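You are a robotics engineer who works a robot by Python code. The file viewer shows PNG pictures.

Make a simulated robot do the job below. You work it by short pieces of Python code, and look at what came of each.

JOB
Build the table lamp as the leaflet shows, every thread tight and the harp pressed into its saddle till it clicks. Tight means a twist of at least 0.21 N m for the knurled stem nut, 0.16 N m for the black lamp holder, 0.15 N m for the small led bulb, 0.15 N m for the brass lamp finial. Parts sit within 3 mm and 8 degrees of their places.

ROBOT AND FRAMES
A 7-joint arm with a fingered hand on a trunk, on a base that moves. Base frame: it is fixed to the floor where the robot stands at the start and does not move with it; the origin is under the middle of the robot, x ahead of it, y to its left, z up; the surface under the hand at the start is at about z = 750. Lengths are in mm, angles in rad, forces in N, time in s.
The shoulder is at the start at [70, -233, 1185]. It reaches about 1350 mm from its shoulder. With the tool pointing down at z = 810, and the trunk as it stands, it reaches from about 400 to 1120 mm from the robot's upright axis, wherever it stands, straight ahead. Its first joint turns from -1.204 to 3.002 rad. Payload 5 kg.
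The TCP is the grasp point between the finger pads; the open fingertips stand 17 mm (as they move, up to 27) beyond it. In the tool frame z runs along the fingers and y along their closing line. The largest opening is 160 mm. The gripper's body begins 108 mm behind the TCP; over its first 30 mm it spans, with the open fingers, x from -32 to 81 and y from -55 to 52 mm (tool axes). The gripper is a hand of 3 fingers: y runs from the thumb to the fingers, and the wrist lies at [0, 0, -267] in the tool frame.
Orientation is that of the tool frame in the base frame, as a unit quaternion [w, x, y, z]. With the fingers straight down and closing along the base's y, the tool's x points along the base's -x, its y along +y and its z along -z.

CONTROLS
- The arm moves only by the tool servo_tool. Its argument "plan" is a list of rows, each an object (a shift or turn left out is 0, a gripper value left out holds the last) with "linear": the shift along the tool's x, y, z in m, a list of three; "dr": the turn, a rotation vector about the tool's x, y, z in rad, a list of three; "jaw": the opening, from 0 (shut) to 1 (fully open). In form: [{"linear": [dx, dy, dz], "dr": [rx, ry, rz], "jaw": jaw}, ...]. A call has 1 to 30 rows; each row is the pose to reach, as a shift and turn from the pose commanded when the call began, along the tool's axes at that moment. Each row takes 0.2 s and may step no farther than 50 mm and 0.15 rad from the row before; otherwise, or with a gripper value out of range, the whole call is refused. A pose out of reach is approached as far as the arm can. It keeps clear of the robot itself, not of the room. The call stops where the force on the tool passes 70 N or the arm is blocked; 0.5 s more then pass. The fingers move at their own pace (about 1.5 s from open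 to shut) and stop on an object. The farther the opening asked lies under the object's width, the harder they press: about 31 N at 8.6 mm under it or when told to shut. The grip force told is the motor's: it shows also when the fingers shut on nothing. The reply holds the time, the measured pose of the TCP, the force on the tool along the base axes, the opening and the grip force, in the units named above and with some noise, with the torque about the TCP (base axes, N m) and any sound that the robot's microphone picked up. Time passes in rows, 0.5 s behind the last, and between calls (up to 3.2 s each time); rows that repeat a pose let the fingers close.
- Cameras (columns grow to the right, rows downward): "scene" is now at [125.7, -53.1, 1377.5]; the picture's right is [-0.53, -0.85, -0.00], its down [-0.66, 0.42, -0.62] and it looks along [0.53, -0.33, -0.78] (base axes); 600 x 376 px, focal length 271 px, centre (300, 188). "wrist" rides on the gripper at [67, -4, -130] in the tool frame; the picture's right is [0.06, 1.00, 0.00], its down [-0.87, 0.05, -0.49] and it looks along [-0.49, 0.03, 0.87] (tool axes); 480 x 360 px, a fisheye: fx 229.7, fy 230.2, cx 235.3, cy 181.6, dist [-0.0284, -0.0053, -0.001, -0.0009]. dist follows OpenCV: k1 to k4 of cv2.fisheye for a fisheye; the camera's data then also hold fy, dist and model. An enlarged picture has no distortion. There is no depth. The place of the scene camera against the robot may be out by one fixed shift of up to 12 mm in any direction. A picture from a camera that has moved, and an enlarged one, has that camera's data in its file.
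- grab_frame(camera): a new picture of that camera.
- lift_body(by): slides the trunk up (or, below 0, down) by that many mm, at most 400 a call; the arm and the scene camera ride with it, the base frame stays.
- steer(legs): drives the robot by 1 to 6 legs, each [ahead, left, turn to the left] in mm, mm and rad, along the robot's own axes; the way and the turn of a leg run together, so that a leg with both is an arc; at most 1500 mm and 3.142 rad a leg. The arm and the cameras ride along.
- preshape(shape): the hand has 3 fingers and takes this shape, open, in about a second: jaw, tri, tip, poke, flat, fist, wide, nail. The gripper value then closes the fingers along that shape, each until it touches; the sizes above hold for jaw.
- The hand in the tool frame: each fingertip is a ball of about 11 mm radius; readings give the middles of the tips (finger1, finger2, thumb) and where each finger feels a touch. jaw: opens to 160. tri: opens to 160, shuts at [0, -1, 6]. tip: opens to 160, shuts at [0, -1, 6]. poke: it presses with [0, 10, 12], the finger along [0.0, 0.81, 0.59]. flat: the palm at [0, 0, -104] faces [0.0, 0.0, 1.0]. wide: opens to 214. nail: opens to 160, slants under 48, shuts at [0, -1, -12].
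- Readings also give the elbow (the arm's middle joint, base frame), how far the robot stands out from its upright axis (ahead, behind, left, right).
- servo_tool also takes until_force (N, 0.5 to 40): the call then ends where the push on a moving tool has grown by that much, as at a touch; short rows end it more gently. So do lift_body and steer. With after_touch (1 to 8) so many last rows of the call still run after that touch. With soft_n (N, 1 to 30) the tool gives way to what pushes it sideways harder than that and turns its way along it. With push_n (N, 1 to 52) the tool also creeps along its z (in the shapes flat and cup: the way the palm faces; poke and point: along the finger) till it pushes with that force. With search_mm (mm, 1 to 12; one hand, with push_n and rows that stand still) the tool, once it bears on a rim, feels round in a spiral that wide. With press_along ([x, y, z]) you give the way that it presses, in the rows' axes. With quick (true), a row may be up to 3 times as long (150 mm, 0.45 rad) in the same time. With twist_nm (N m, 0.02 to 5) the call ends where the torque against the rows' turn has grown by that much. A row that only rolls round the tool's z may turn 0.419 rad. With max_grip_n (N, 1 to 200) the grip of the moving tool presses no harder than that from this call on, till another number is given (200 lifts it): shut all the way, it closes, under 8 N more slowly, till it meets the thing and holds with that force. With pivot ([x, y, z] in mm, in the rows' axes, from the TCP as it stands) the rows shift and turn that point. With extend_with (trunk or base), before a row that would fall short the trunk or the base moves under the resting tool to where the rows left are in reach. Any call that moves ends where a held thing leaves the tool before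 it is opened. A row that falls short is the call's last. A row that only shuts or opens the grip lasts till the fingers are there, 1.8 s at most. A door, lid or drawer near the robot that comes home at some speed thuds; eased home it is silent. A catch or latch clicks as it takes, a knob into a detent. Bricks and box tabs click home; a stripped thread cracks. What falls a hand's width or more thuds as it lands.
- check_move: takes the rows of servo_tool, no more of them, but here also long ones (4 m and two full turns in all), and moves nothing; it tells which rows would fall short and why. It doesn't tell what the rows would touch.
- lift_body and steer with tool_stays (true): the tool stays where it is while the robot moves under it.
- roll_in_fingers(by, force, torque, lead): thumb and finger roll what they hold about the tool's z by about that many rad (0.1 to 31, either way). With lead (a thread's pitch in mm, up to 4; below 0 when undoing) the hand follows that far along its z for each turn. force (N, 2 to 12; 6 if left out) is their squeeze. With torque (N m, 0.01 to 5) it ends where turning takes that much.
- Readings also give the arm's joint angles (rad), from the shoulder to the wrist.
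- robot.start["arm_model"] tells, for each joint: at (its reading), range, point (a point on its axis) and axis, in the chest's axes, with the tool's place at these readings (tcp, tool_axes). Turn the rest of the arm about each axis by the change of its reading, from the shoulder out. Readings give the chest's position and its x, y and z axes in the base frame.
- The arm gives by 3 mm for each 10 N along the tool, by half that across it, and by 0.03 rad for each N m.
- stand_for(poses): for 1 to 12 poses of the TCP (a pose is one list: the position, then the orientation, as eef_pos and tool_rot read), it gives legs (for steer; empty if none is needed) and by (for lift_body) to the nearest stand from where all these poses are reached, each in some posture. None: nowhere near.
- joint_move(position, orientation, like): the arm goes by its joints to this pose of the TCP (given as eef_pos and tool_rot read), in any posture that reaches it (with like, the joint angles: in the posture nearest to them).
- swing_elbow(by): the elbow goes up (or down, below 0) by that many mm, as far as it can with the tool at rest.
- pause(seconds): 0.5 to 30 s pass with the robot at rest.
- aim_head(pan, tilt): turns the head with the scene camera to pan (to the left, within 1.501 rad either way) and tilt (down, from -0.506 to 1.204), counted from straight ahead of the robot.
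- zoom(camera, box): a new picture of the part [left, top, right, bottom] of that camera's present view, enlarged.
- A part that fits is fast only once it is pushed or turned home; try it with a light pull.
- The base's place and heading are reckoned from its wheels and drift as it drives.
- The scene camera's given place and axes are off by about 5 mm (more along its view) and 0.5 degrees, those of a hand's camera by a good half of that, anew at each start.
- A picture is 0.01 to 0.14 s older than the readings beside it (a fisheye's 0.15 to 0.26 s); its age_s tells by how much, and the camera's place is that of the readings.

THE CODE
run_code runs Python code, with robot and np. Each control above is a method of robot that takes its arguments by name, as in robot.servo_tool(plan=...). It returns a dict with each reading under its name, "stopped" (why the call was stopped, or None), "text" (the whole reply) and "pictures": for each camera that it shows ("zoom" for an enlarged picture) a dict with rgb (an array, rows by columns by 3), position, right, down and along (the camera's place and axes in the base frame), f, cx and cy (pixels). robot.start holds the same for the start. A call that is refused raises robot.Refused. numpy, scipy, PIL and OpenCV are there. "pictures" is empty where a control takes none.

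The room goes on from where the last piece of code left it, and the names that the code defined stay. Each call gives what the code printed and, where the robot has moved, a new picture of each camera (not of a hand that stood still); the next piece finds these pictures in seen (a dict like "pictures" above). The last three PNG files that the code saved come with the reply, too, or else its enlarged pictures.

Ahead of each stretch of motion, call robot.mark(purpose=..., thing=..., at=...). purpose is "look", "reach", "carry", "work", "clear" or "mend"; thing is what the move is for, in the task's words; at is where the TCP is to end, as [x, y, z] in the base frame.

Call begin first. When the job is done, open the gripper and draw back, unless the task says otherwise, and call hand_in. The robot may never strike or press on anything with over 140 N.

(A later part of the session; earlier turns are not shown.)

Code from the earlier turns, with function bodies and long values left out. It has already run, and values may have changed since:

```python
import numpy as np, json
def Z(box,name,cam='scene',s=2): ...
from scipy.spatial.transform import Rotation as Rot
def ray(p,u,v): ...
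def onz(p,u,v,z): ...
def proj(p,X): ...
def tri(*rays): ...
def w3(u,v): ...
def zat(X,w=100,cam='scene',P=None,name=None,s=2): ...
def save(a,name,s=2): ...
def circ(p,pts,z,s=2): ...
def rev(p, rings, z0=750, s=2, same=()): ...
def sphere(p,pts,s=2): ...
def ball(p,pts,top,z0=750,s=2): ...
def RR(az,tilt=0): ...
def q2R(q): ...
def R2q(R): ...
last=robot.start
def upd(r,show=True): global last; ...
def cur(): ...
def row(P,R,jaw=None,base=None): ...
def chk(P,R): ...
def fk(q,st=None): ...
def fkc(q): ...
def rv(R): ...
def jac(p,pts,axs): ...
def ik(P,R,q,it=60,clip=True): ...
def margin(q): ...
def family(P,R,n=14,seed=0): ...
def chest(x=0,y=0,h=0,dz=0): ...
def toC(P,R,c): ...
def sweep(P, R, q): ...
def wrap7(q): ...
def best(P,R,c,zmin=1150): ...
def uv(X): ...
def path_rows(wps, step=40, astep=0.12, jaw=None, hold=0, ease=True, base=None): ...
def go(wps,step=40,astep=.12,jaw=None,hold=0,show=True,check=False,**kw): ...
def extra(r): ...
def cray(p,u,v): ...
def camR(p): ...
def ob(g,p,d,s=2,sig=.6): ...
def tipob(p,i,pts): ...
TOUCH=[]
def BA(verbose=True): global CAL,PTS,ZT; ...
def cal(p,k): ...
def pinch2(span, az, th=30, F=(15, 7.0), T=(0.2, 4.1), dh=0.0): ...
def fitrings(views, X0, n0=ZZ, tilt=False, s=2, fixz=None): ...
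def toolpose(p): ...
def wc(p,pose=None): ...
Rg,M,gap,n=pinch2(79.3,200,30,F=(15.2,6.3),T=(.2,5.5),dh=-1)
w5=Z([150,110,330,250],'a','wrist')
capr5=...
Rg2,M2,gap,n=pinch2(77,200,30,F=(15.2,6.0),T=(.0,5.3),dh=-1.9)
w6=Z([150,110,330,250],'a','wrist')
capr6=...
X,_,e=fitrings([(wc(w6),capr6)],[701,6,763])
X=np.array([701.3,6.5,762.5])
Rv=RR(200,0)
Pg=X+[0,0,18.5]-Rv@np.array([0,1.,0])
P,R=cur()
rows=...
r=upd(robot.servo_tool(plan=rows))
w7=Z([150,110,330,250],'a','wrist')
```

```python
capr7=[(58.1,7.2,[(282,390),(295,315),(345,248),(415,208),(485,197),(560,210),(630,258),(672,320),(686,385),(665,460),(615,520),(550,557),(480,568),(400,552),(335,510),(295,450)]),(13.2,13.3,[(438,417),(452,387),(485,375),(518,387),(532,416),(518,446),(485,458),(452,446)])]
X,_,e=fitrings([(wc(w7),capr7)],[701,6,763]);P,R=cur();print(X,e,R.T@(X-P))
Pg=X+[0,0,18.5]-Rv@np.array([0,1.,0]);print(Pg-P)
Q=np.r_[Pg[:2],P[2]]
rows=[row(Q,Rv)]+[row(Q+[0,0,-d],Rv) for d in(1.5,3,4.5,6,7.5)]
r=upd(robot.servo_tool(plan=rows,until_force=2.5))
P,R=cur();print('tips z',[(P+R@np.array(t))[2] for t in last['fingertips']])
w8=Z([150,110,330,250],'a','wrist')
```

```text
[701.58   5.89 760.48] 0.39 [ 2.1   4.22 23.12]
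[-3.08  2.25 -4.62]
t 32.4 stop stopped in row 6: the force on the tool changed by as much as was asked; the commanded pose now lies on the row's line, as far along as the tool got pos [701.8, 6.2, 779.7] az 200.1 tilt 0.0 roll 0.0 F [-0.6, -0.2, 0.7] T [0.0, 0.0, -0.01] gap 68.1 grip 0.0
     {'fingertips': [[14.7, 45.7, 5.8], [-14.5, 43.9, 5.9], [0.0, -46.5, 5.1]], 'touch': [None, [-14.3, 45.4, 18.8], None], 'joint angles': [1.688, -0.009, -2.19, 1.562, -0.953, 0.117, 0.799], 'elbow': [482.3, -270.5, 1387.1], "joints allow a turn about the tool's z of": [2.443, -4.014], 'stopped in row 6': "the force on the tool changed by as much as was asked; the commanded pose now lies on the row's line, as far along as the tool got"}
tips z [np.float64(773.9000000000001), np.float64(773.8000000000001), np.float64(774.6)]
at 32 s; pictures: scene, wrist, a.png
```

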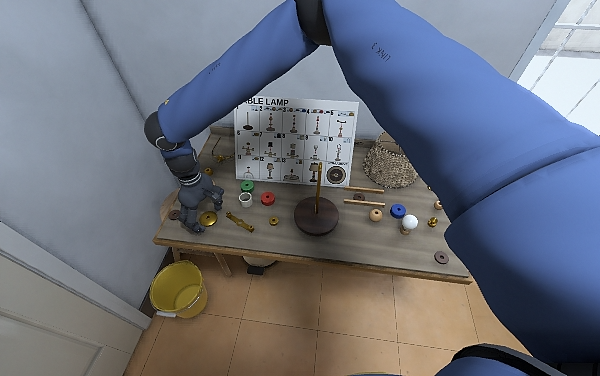

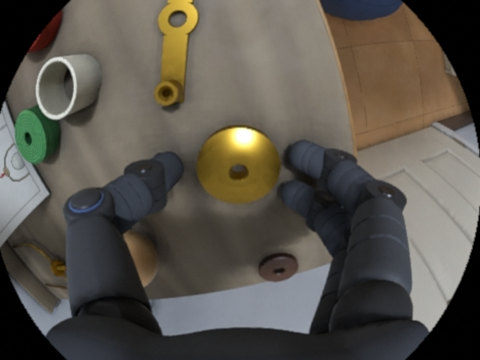

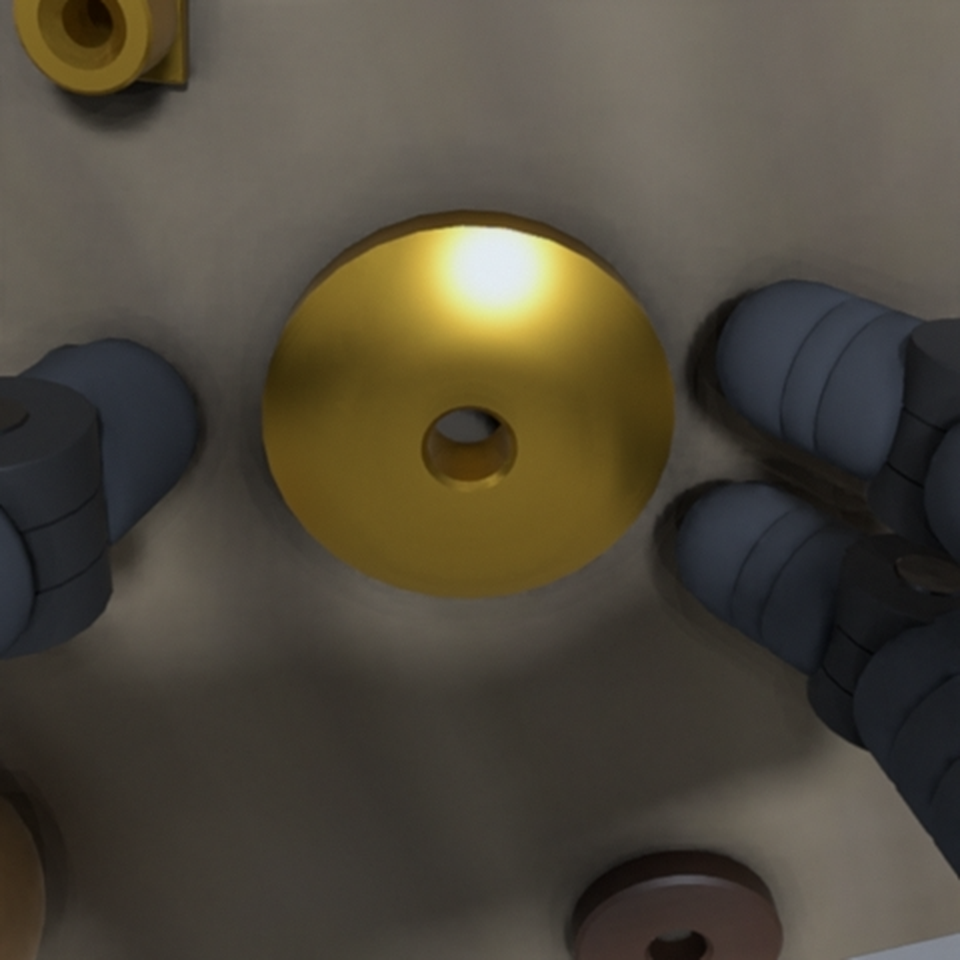

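```python
z={'linear':[0,0,0],'dr':[0,0,0]}
r=upd(robot.servo_tool(plan=[dict(z),dict(z),dict(z,jaw=42/160),dict(z,jaw=42/160),dict(z,jaw=42/160)],push_n=3,max_grip_n=6));extra(r)
w9=Z([150,110,330,250],'a','wrist')
```

```text
t 34.2 stop None pos [702.0, 6.5, 779.4] az 200.0 tilt 0.1 roll 0.1 F [-0.6, 0.1, 4.1] T [0.15, 0.03, -0.01] gap 49.5 grip 4.7
     {'mean force': [0.12, 0.69, 3.03], 'fingertips': [[15.2, 34.2, 5.5], [-14.7, 35.1, 6.3], [-0.3, -35.5, 3.9]], 'touch': [[13.6, 31.4, 14.0], [-13.2, 30.8, 13.8], [-0.1, -27.5, 9.6]], 'joint angles': [1.686, -0.009, -2.189, 1.56, -0.951, 0.117, 0.798], 'elbow': [480.0, -274.9, 1384.6], "joints allow a turn about the tool's z of": [2.443, -4.014]}
['mean force: [0.12, 0.69, 3.03]', 'touch: [[13.6, 31.4, 14.0], [-13.2, 30.8, 13.8], [-0.1, -27.5, 9.6]]', "joints allow a turn about the tool's z of: [2.443, -4.014]"]
at 34 s; pictures: scene, wrist, a.png
```

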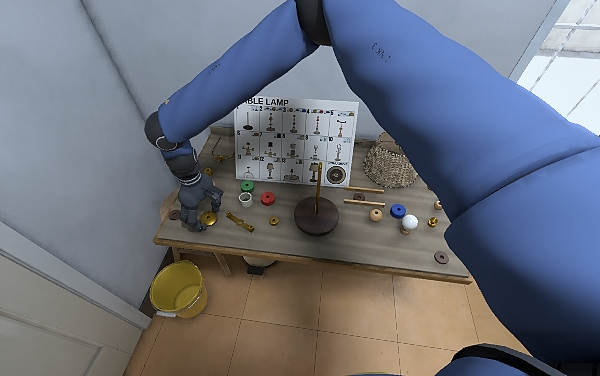

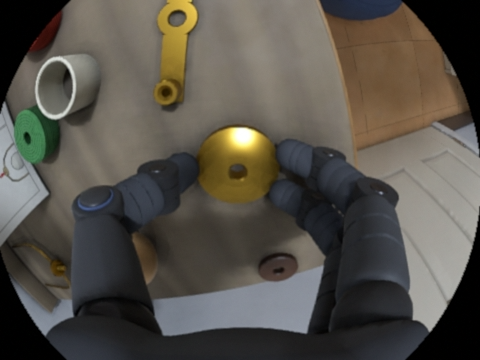

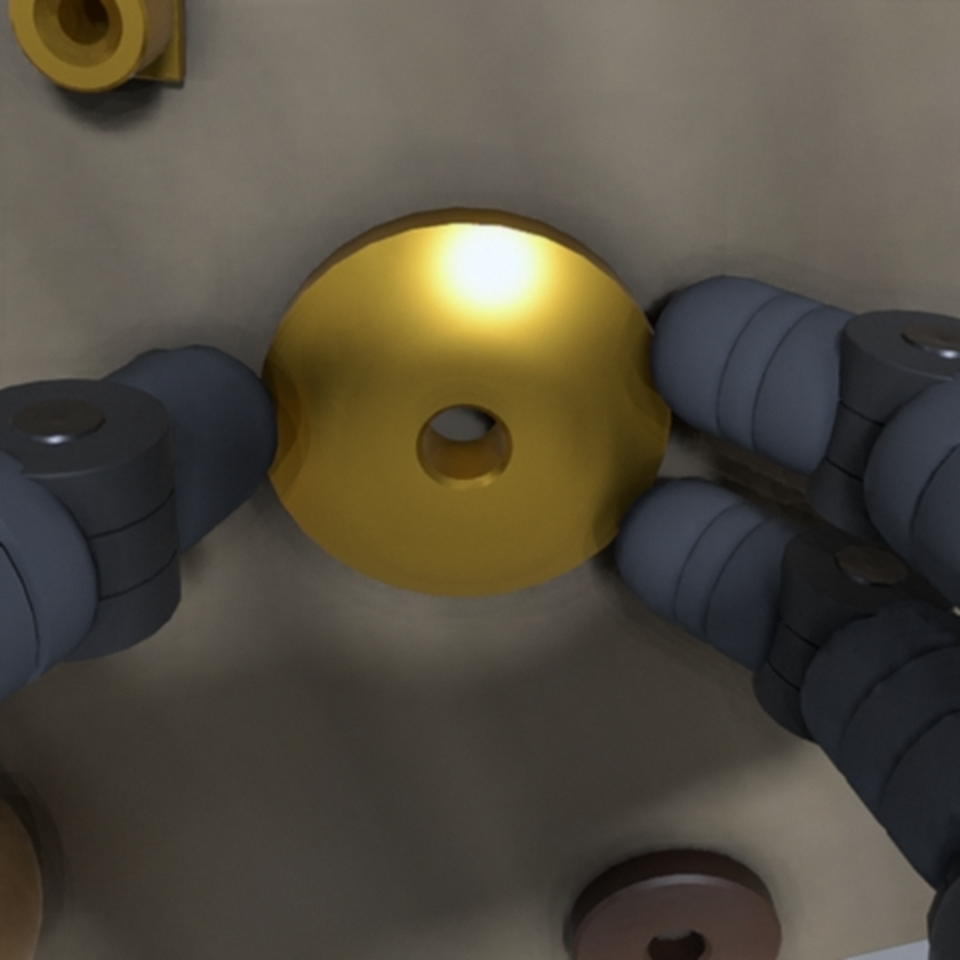

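```python
robot.mark(purpose='carry',thing='brass base cap',at=[483,-280,1045])
def up(d,jaw=None):
    P,R=cur();return row(P+[0,0,d],R,jaw)
r=upd(robot.servo_tool(plan=[up(1.5),up(3),up(5),up(8),up(8),up(8)]));extra(r)
w10=Z([150,110,330,250],'a','wrist')
```

```text
t 35.8 stop stopped in row 6: the held thing left the tool; the commanded pose is now the measured one pos [701.4, 5.7, 787.0] az 200.1 tilt -0.0 roll -0.1 F [-0.5, -0.1, 0.1] T [-0.02, -0.01, 0.06] gap 41.8 grip 0.1
     {'mean force': [0.25, -0.02, -0.4], 'fingertips': [[15.4, 30.3, 5.9], [-15.2, 31.2, 6.0], [-0.6, -33.3, 4.9]], 'joint angles': [1.695, -0.005, -2.183, 1.567, -0.96, 0.119, 0.799], 'elbow': [481.6, -273.0, 1388.7], "joints allow a turn about the tool's z of": [2.443, -4.014], 'stopped in row 6': 'the held thing left the tool; the commanded pose is now the measured one'}
['mean force: [0.25, -0.02, -0.4]', "joints allow a turn about the tool's z of: [2.443, -4.014]", 'stopped in row 6: the held thing left the tool; the commanded pose is now the measured one']
at 36 s; pictures: scene, wrist, a.png
```

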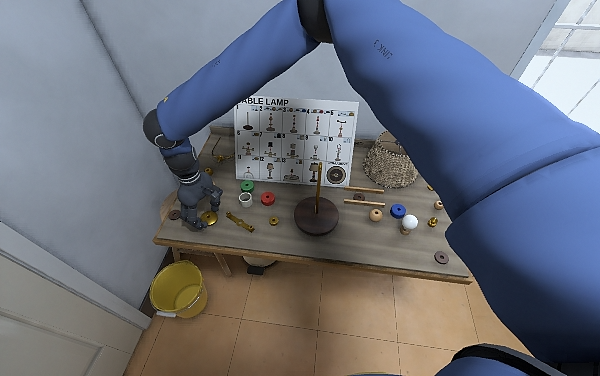

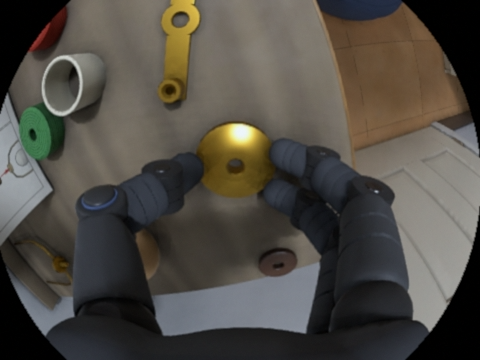

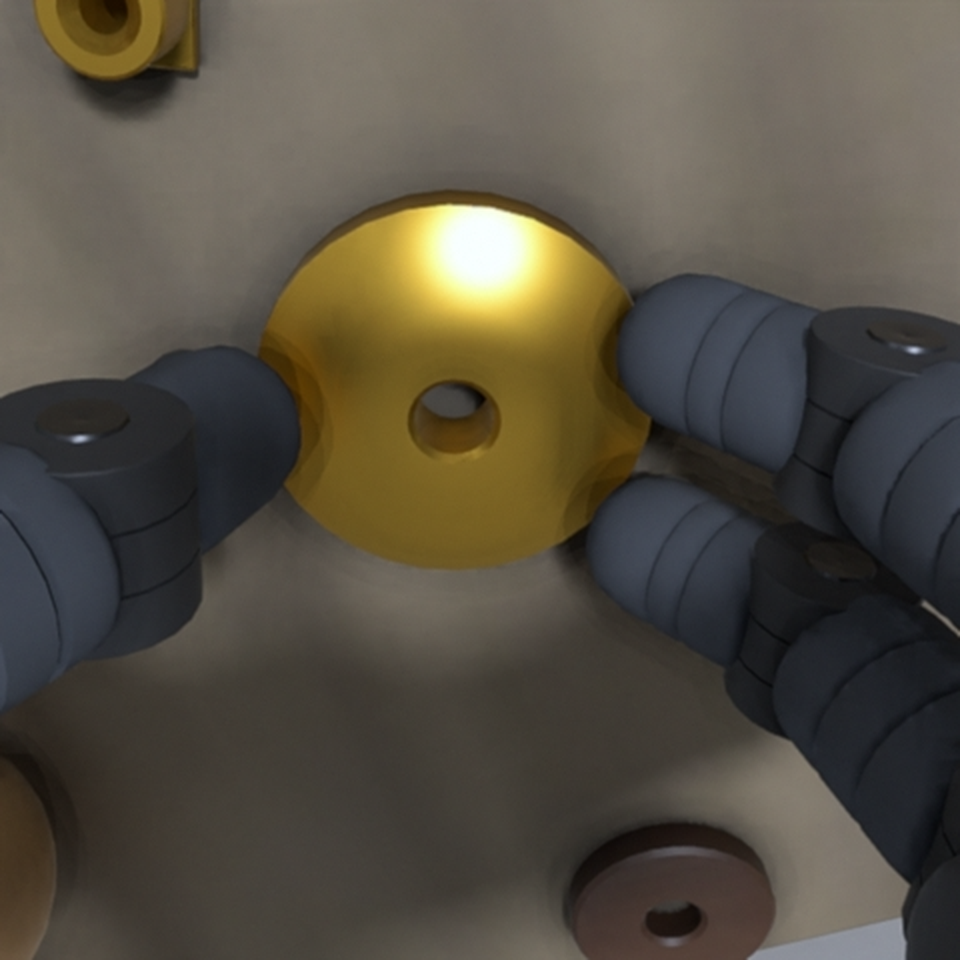

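```python
robot.mark(purpose='mend',thing='brass base cap',at=[701,6,780])
r=upd(robot.servo_tool(plan=[up(8,60/160),up(16,70/160)],max_grip_n=200),False)
r=upd(robot.preshape(shape='nail'))
r=upd(robot.servo_tool(plan=[dict(z,jaw=62/160)]))
n62=Z([130,110,350,250],'a','wrist')
```

```text
t 37.5 stop None pos [700.1, 6.1, 800.7] az 200.1 tilt -0.0 roll -0.1 F [-0.5, -0.5, -1.1] T [0.03, -0.01, 0.0] gap 159.7 grip 0.0
     {'fingertips': [[15.4, 89.9, 7.6], [-14.8, 89.6, 6.7], [-0.2, -90.0, 6.1]], 'joint angles': [1.71, 0.0, -2.169, 1.583, -0.972, 0.127, 0.806], 'elbow': [478.0, -279.8, 1398.3]}
t 39.9 stop None pos [700.1, 6.1, 800.7] az 200.1 tilt -0.0 roll -0.1 F [-0.5, 0.0, -0.3] T [0.04, 0.02, -0.01] gap 62.2 grip 0.0
     {'mean force': [0.15, 0.26, 0.21], 'fingertips': [[15.5, 37.6, -2.4], [-14.9, 37.1, -0.6], [-0.1, -38.7, -1.4]], 'joint angles': [1.71, 0.0, -2.169, 1.583, -0.972, 0.127, 0.806], 'elbow': [478.0, -279.8, 1398.3], "joints allow a turn about the tool's z of": [2.269, -4.014]}
at 40 s; pictures: scene, wrist, a.png
```

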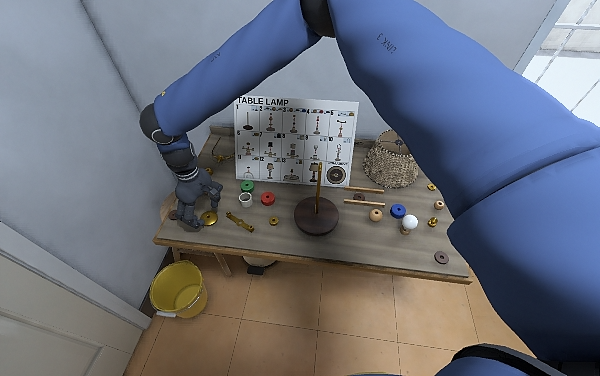

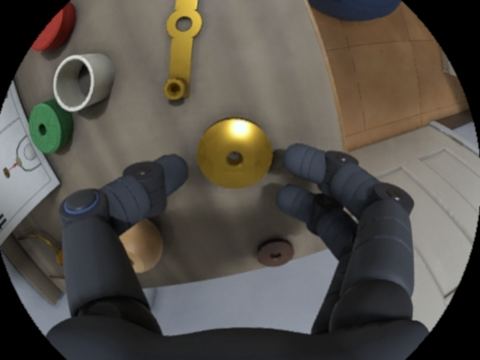

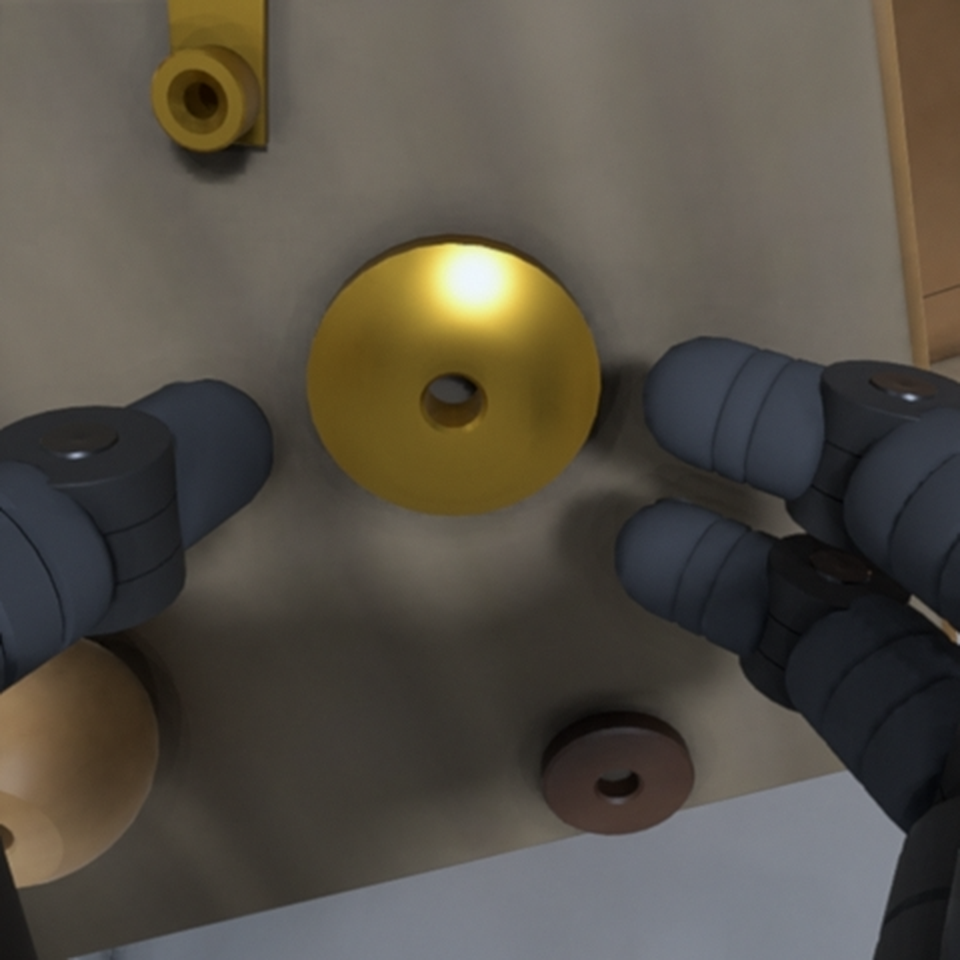

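```python
c=zat((690,25,790),50,P=seen['scene'],name='a')
b=Z([275,130,355,210],'b','wrist')
```

```text
at 40 s; pictures: a.png, b.png
```

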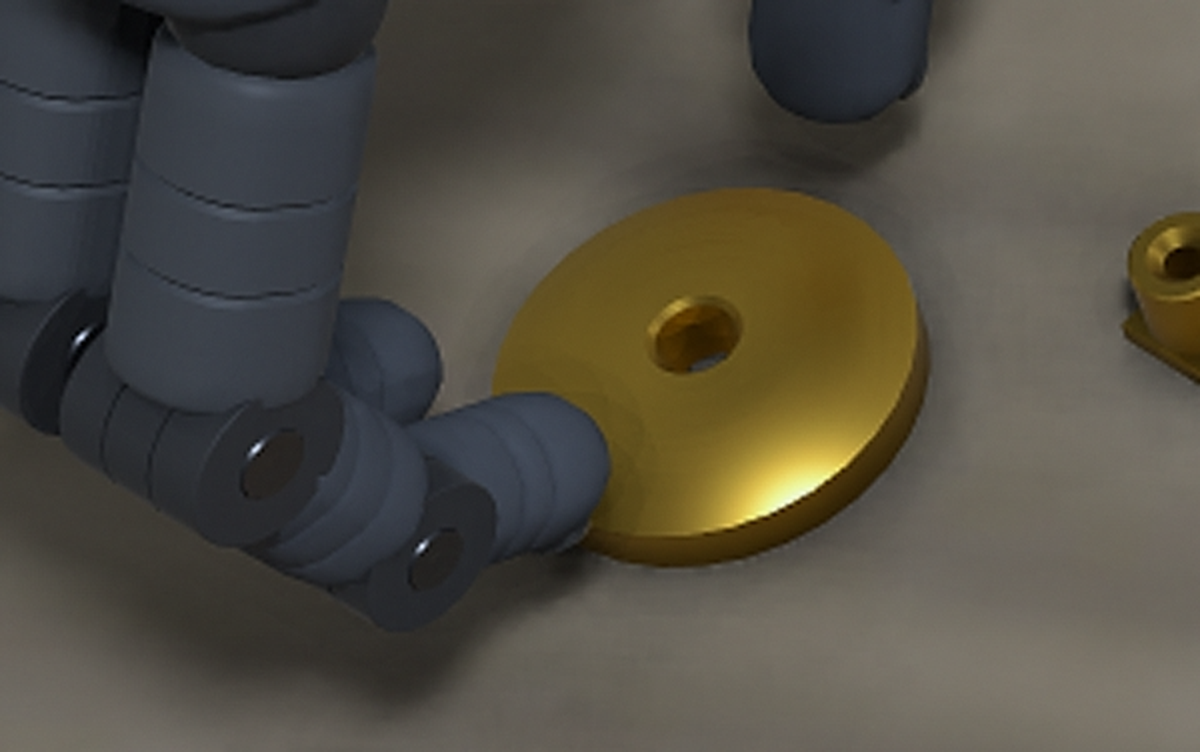

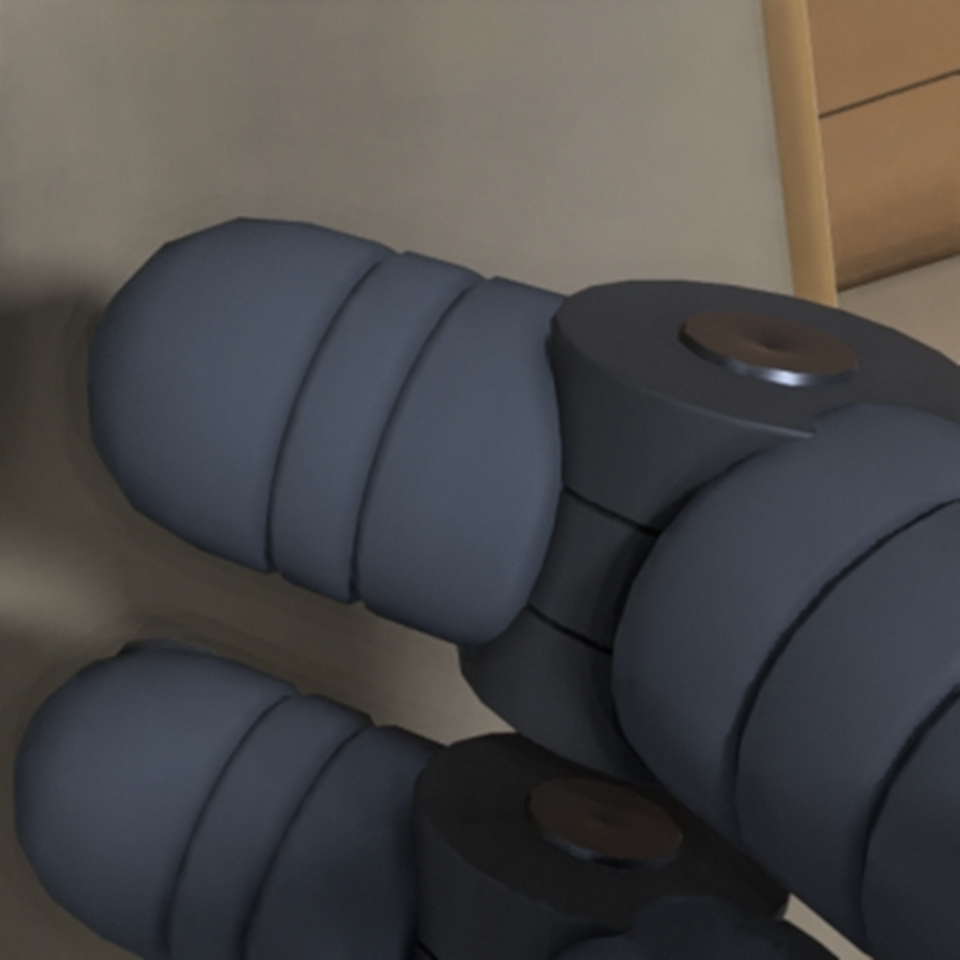

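```python
cr=[(58.1,7.2,[(307,385),(318,328),(355,278),(405,250),(458,243),(515,252),(565,288),(592,335),(601,385),(587,440),(548,485),(500,509),(452,516),(395,504),(345,470),(316,428)]),(13.2,13.3,[(420,402),(430,381),(454,372),(478,381),(488,402),(478,423),(454,432),(430,423)])]
X,_,e=fitrings([(wc(n62),cr)],[701,6,763]);P,R=cur();print(X,e,R.T@(X-P))
Q=np.r_[X[:2],0]-Rv@np.array([0,1.,0]);Q[2]=X[2]+11.5;print(Q-P)
rows=[row(Q+[0,0,d],Rv) for d in(16,9,5,3,1.5,0,-1.5,-3,-4.5)]
r=upd(robot.servo_tool(plan=rows,until_force=2.5))
P,R=cur();print('tips z',[(P+R@np.array(t))[2] for t in last['fingertips']])
w8=Z([150,110,330,250],'a','wrist')
c=zat((690,15,775),50,P=seen['scene'],name='b')
```

```text
[699.76   5.48 762.65] 0.39 [ 0.52 -0.39 38.05]
[ -0.    -1.56 -26.55]
t 42.7 stop stopped in row 9: the force on the tool changed by as much as was asked; the commanded pose now lies on the row's line, as far along as the tool got pos [700.8, 5.2, 772.9] az 200.1 tilt -0.0 roll -0.1 F [0.0, -0.8, 0.3] T [0.0, 0.01, -0.01] gap 61.5 grip 0.1
     {'fingertips': [[14.4, 42.9, -1.0], [-14.5, 41.6, -0.7], [0.5, -43.2, -2.9]], 'touch': [None, None, [0.9, -43.8, 10.9]], 'joint angles': [1.672, -0.005, -2.185, 1.553, -0.96, 0.105, 0.787], 'elbow': [483.5, -276.5, 1375.8], "joints allow a turn about the tool's z of": [2.443, -4.014], 'stopped in row 9': "the force on the tool changed by as much as was asked; the commanded pose now lies on the row's line, as far along as the tool got"}
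tips z [np.float64(773.820592575718), np.float64(773.513045598196), np.float64(775.8852006942092)]
at 43 s; pictures: scene, wrist, a.png, b.png
```

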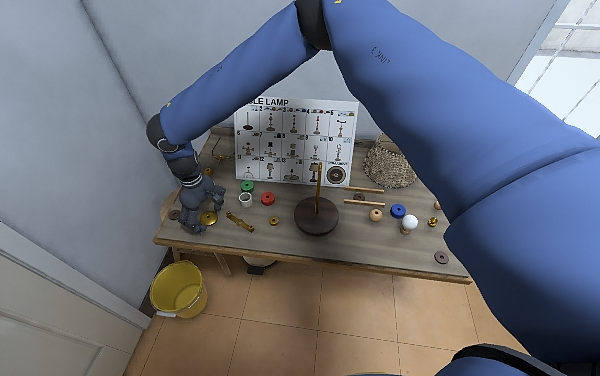

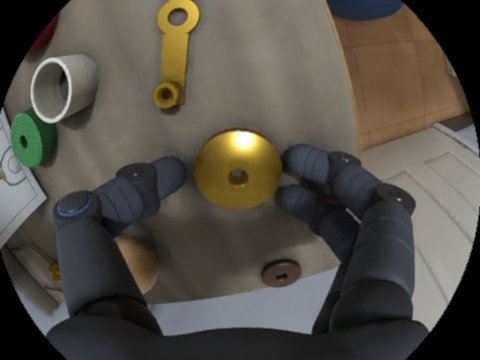

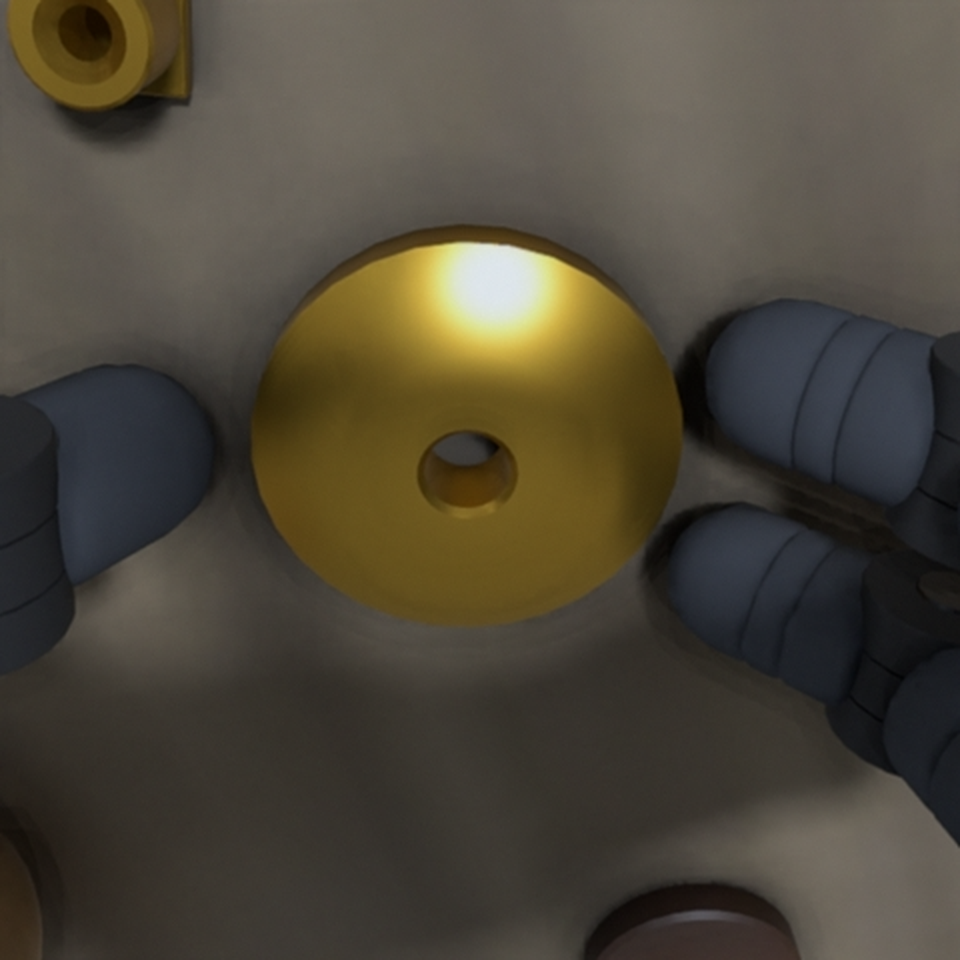

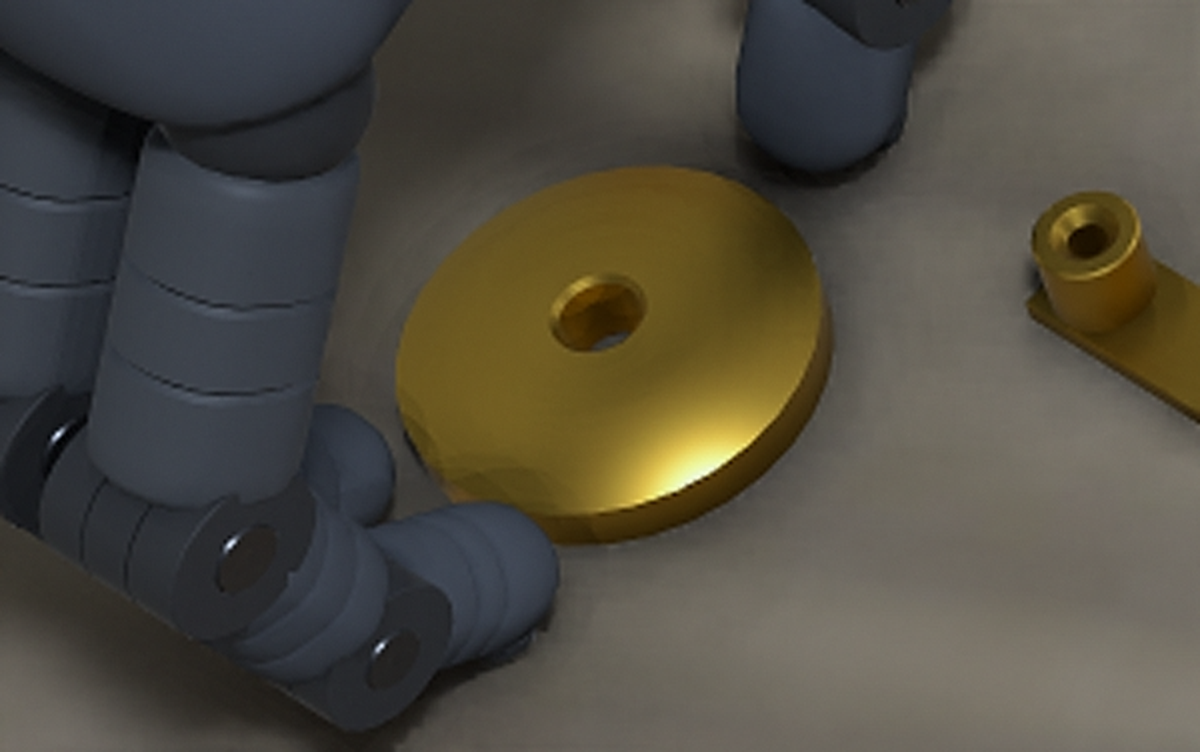

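```python
P,R=cur()
Q=P+[-.7,0,0]
rows=[row(Q+[0,0,-1.5],R,57/160)]+[row(Q+[0,0,-3],R,57/160) for _ in range(5)]
r=upd(robot.servo_tool(plan=rows,push_n=5));extra(r)
P,R=cur();print('tips z',[(P+R@np.array(t))[2] for t in last['fingertips']])
w8=Z([150,110,330,250],'a','wrist')
c=zat((690,15,775),50,P=seen['scene'],name='b')
```

```text
t 44.4 stop None pos [700.7, 4.7, 768.7] az 200.1 tilt 0.0 roll 0.0 F [0.3, -0.1, 2.1] T [0.05, 0.01, 0.01] gap 56.7 grip 0.8
     {'mean force': [-0.09, 0.75, 3.02], 'fingertips': [[15.1, 37.5, -5.7], [-14.8, 38.2, -4.2], [0.3, -38.5, -6.9]], 'touch': [[15.2, 31.5, 5.2], [-13.0, 32.4, 3.5], [0.9, -34.3, 7.3]], 'joint angles': [1.667, -0.005, -2.187, 1.55, -0.956, 0.101, 0.784], 'elbow': [486.3, -276.4, 1371.9], "joints allow a turn about the tool's z of": [2.443, -4.014]}
['mean force: [-0.09, 0.75, 3.02]', 'touch: [[15.2, 31.5, 5.2], [-13.0, 32.4, 3.5], [0.9, -34.3, 7.3]]', "joints allow a turn about the tool's z of: [2.443, -4.014]"]
tips z [np.float64(774.4000000000001), np.float64(772.9000000000001), np.float64(775.6)]
at 44 s; pictures: scene, wrist, a.png, b.png
```

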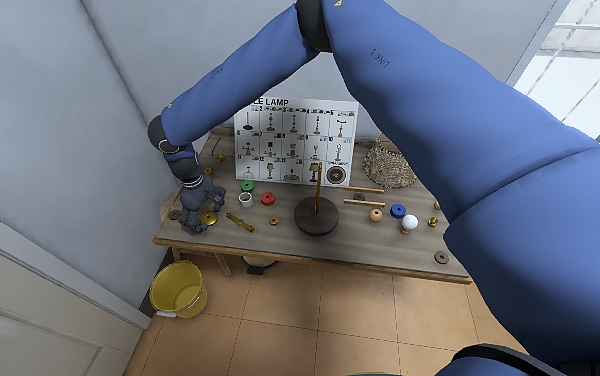

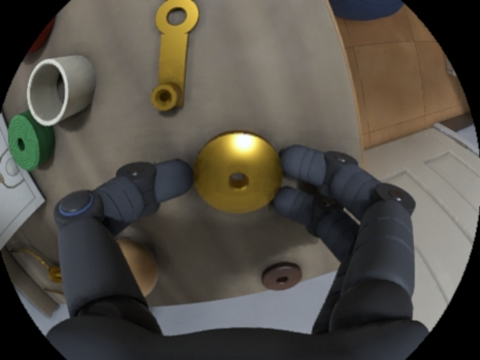

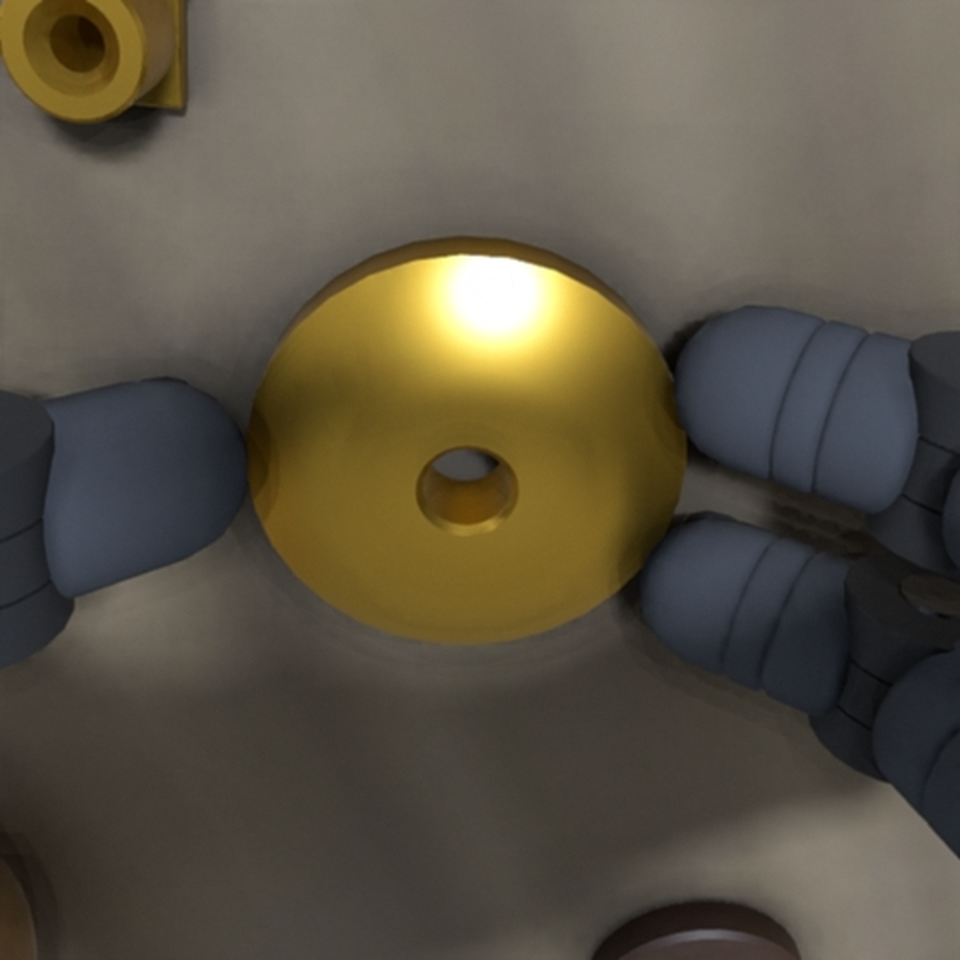

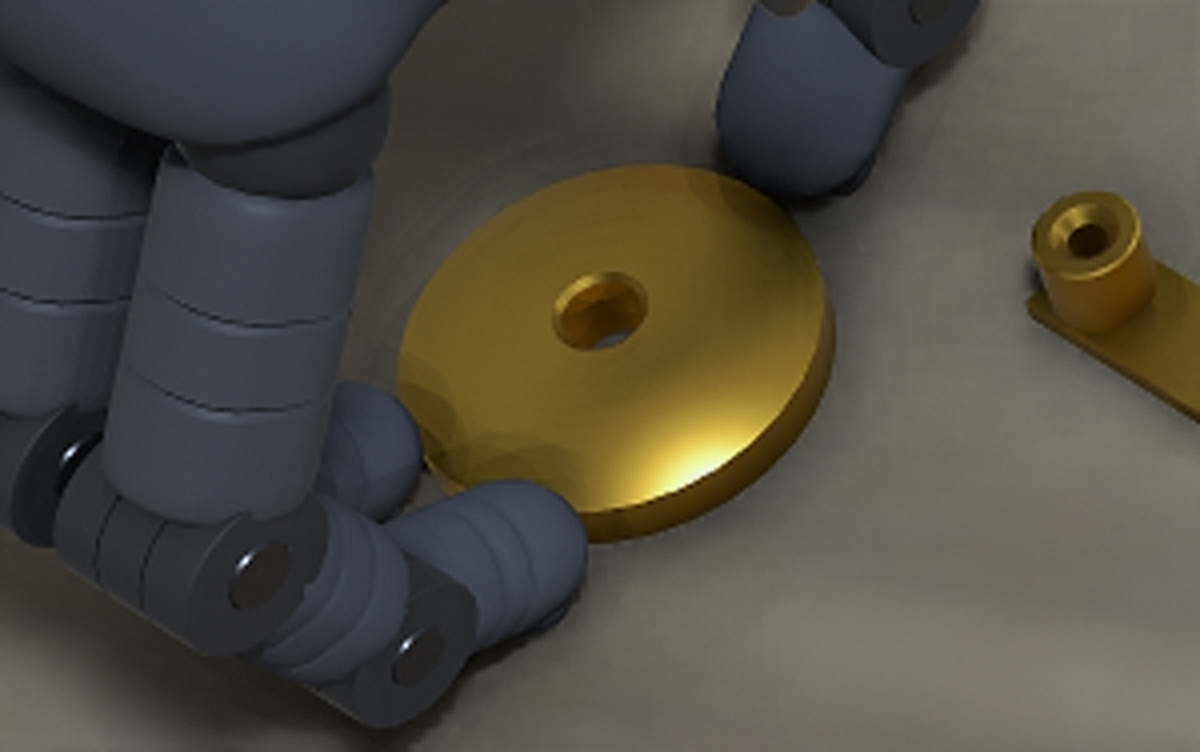

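```python
r=upd(robot.servo_tool(plan=[dict(z),dict(z),dict(z,jaw=0.),dict(z,jaw=0.),dict(z,jaw=0.)],push_n=5,max_grip_n=15));extra(r)
P,R=cur();print('tips z',[(P+R@np.array(t))[2] for t in last['fingertips']])
w8=Z([150,110,330,250],'a','wrist')
c=zat((690,15,775),50,P=seen['scene'],name='b')
```

```text
t 47.1 stop None pos [700.3, 4.9, 765.8] az 200.1 tilt 0.1 roll -0.0 F [1.3, 1.7, 6.3] T [0.06, 0.0, -0.02] gap 53.4 grip 5.4
     {'mean force': [0.4, 0.78, 3.64], 'fingertips': [[14.7, 36.0, -7.9], [-14.9, 36.2, -7.8], [0.1, -36.0, -10.1]], 'touch': [[13.4, 28.8, -0.4], [-13.3, 30.5, 1.2], [-0.7, -27.5, -3.7]], 'joint angles': [1.662, -0.005, -2.187, 1.546, -0.955, 0.099, 0.782], 'elbow': [484.1, -275.1, 1369.2], "joints allow a turn about the tool's z of": [2.443, -4.014]}
['mean force: [0.4, 0.78, 3.64]', 'touch: [[13.4, 28.8, -0.4], [-13.3, 30.5, 1.2], [-0.7, -27.5, -3.7]]', "joints allow a turn about the tool's z of: [2.443, -4.014]"]
tips z [np.float64(773.6584605500718), np.float64(773.6166532281028), np.float64(775.9123722711971)]
at 47 s; pictures: scene, wrist, a.png, b.png
```

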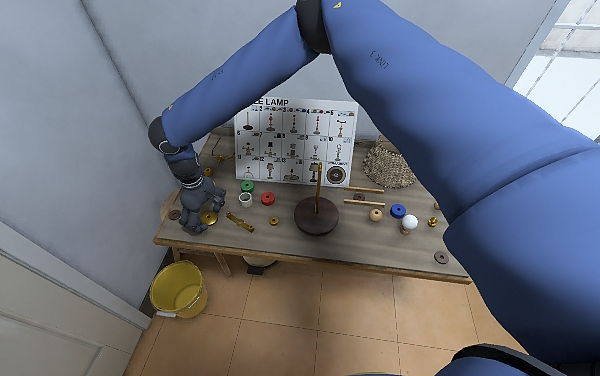

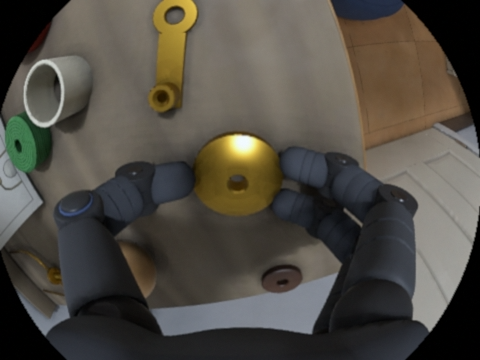

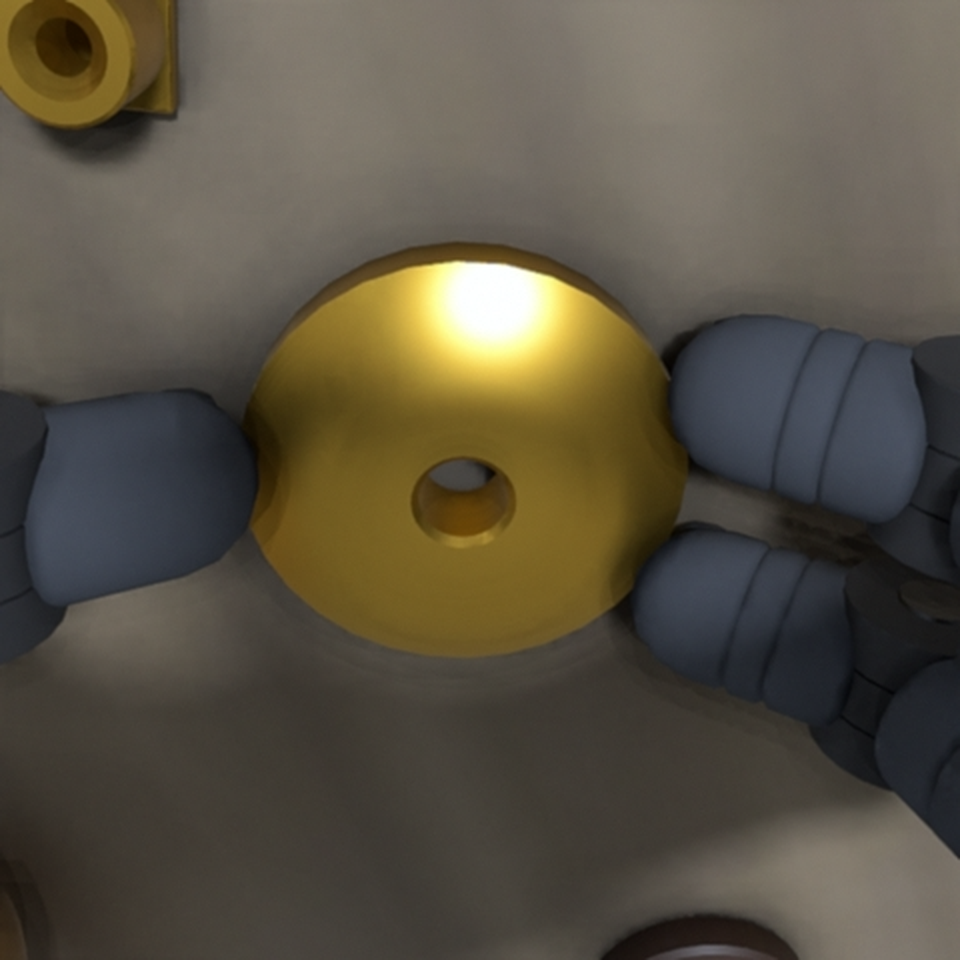

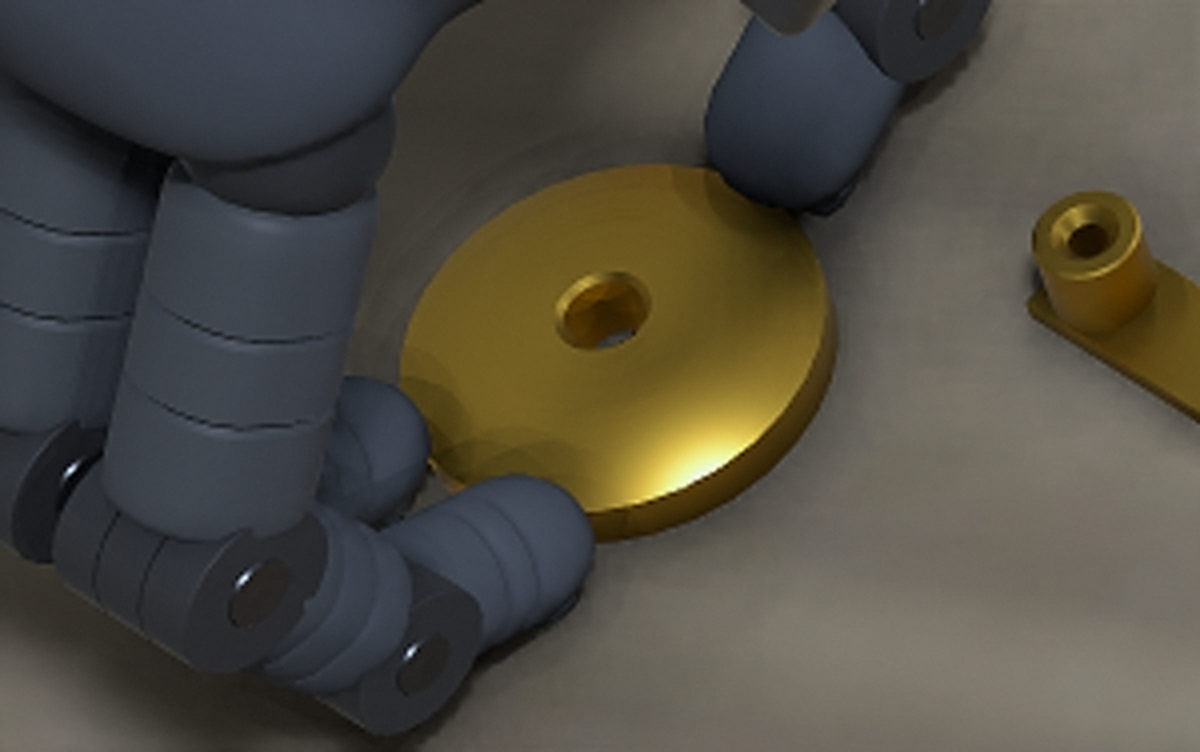

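```python
robot.mark(purpose='carry',thing='brass base cap',at=[483,-280,1045])
r=upd(robot.servo_tool(plan=[up(2),up(4),up(8),up(8),up(8)]));extra(r)
w10=Z([150,110,330,250],'a','wrist')
c=zat((690,15,775),50,P=seen['scene'],name='b')
```

```text
t 48.5 stop stopped in row 5: the held thing left the tool; the commanded pose is now the measured one pos [700.8, 3.7, 772.0] az 200.1 tilt -0.0 roll -0.1 F [0.7, -0.9, -0.1] T [0.06, 0.0, -0.01] gap 40.5 grip 0.0
     {'mean force': [-0.02, 0.33, 0.2], 'fingertips': [[15.3, 31.7, -12.7], [-15.2, 32.3, -12.1], [0.5, -31.3, -13.5]], 'joint angles': [1.669, -0.002, -2.182, 1.553, -0.963, 0.101, 0.785], 'elbow': [483.6, -274.3, 1373.2], "joints allow a turn about the tool's z of": [2.443, -4.014], 'stopped in row 5': 'the held thing left the tool; the commanded pose is now the measured one'}
['mean force: [-0.02, 0.33, 0.2]', "joints allow a turn about the tool's z of: [2.443, -4.014]", 'stopped in row 5: the held thing left the tool; the commanded pose is now the measured one']
at 49 s; pictures: scene, wrist, a.png, b.png
```

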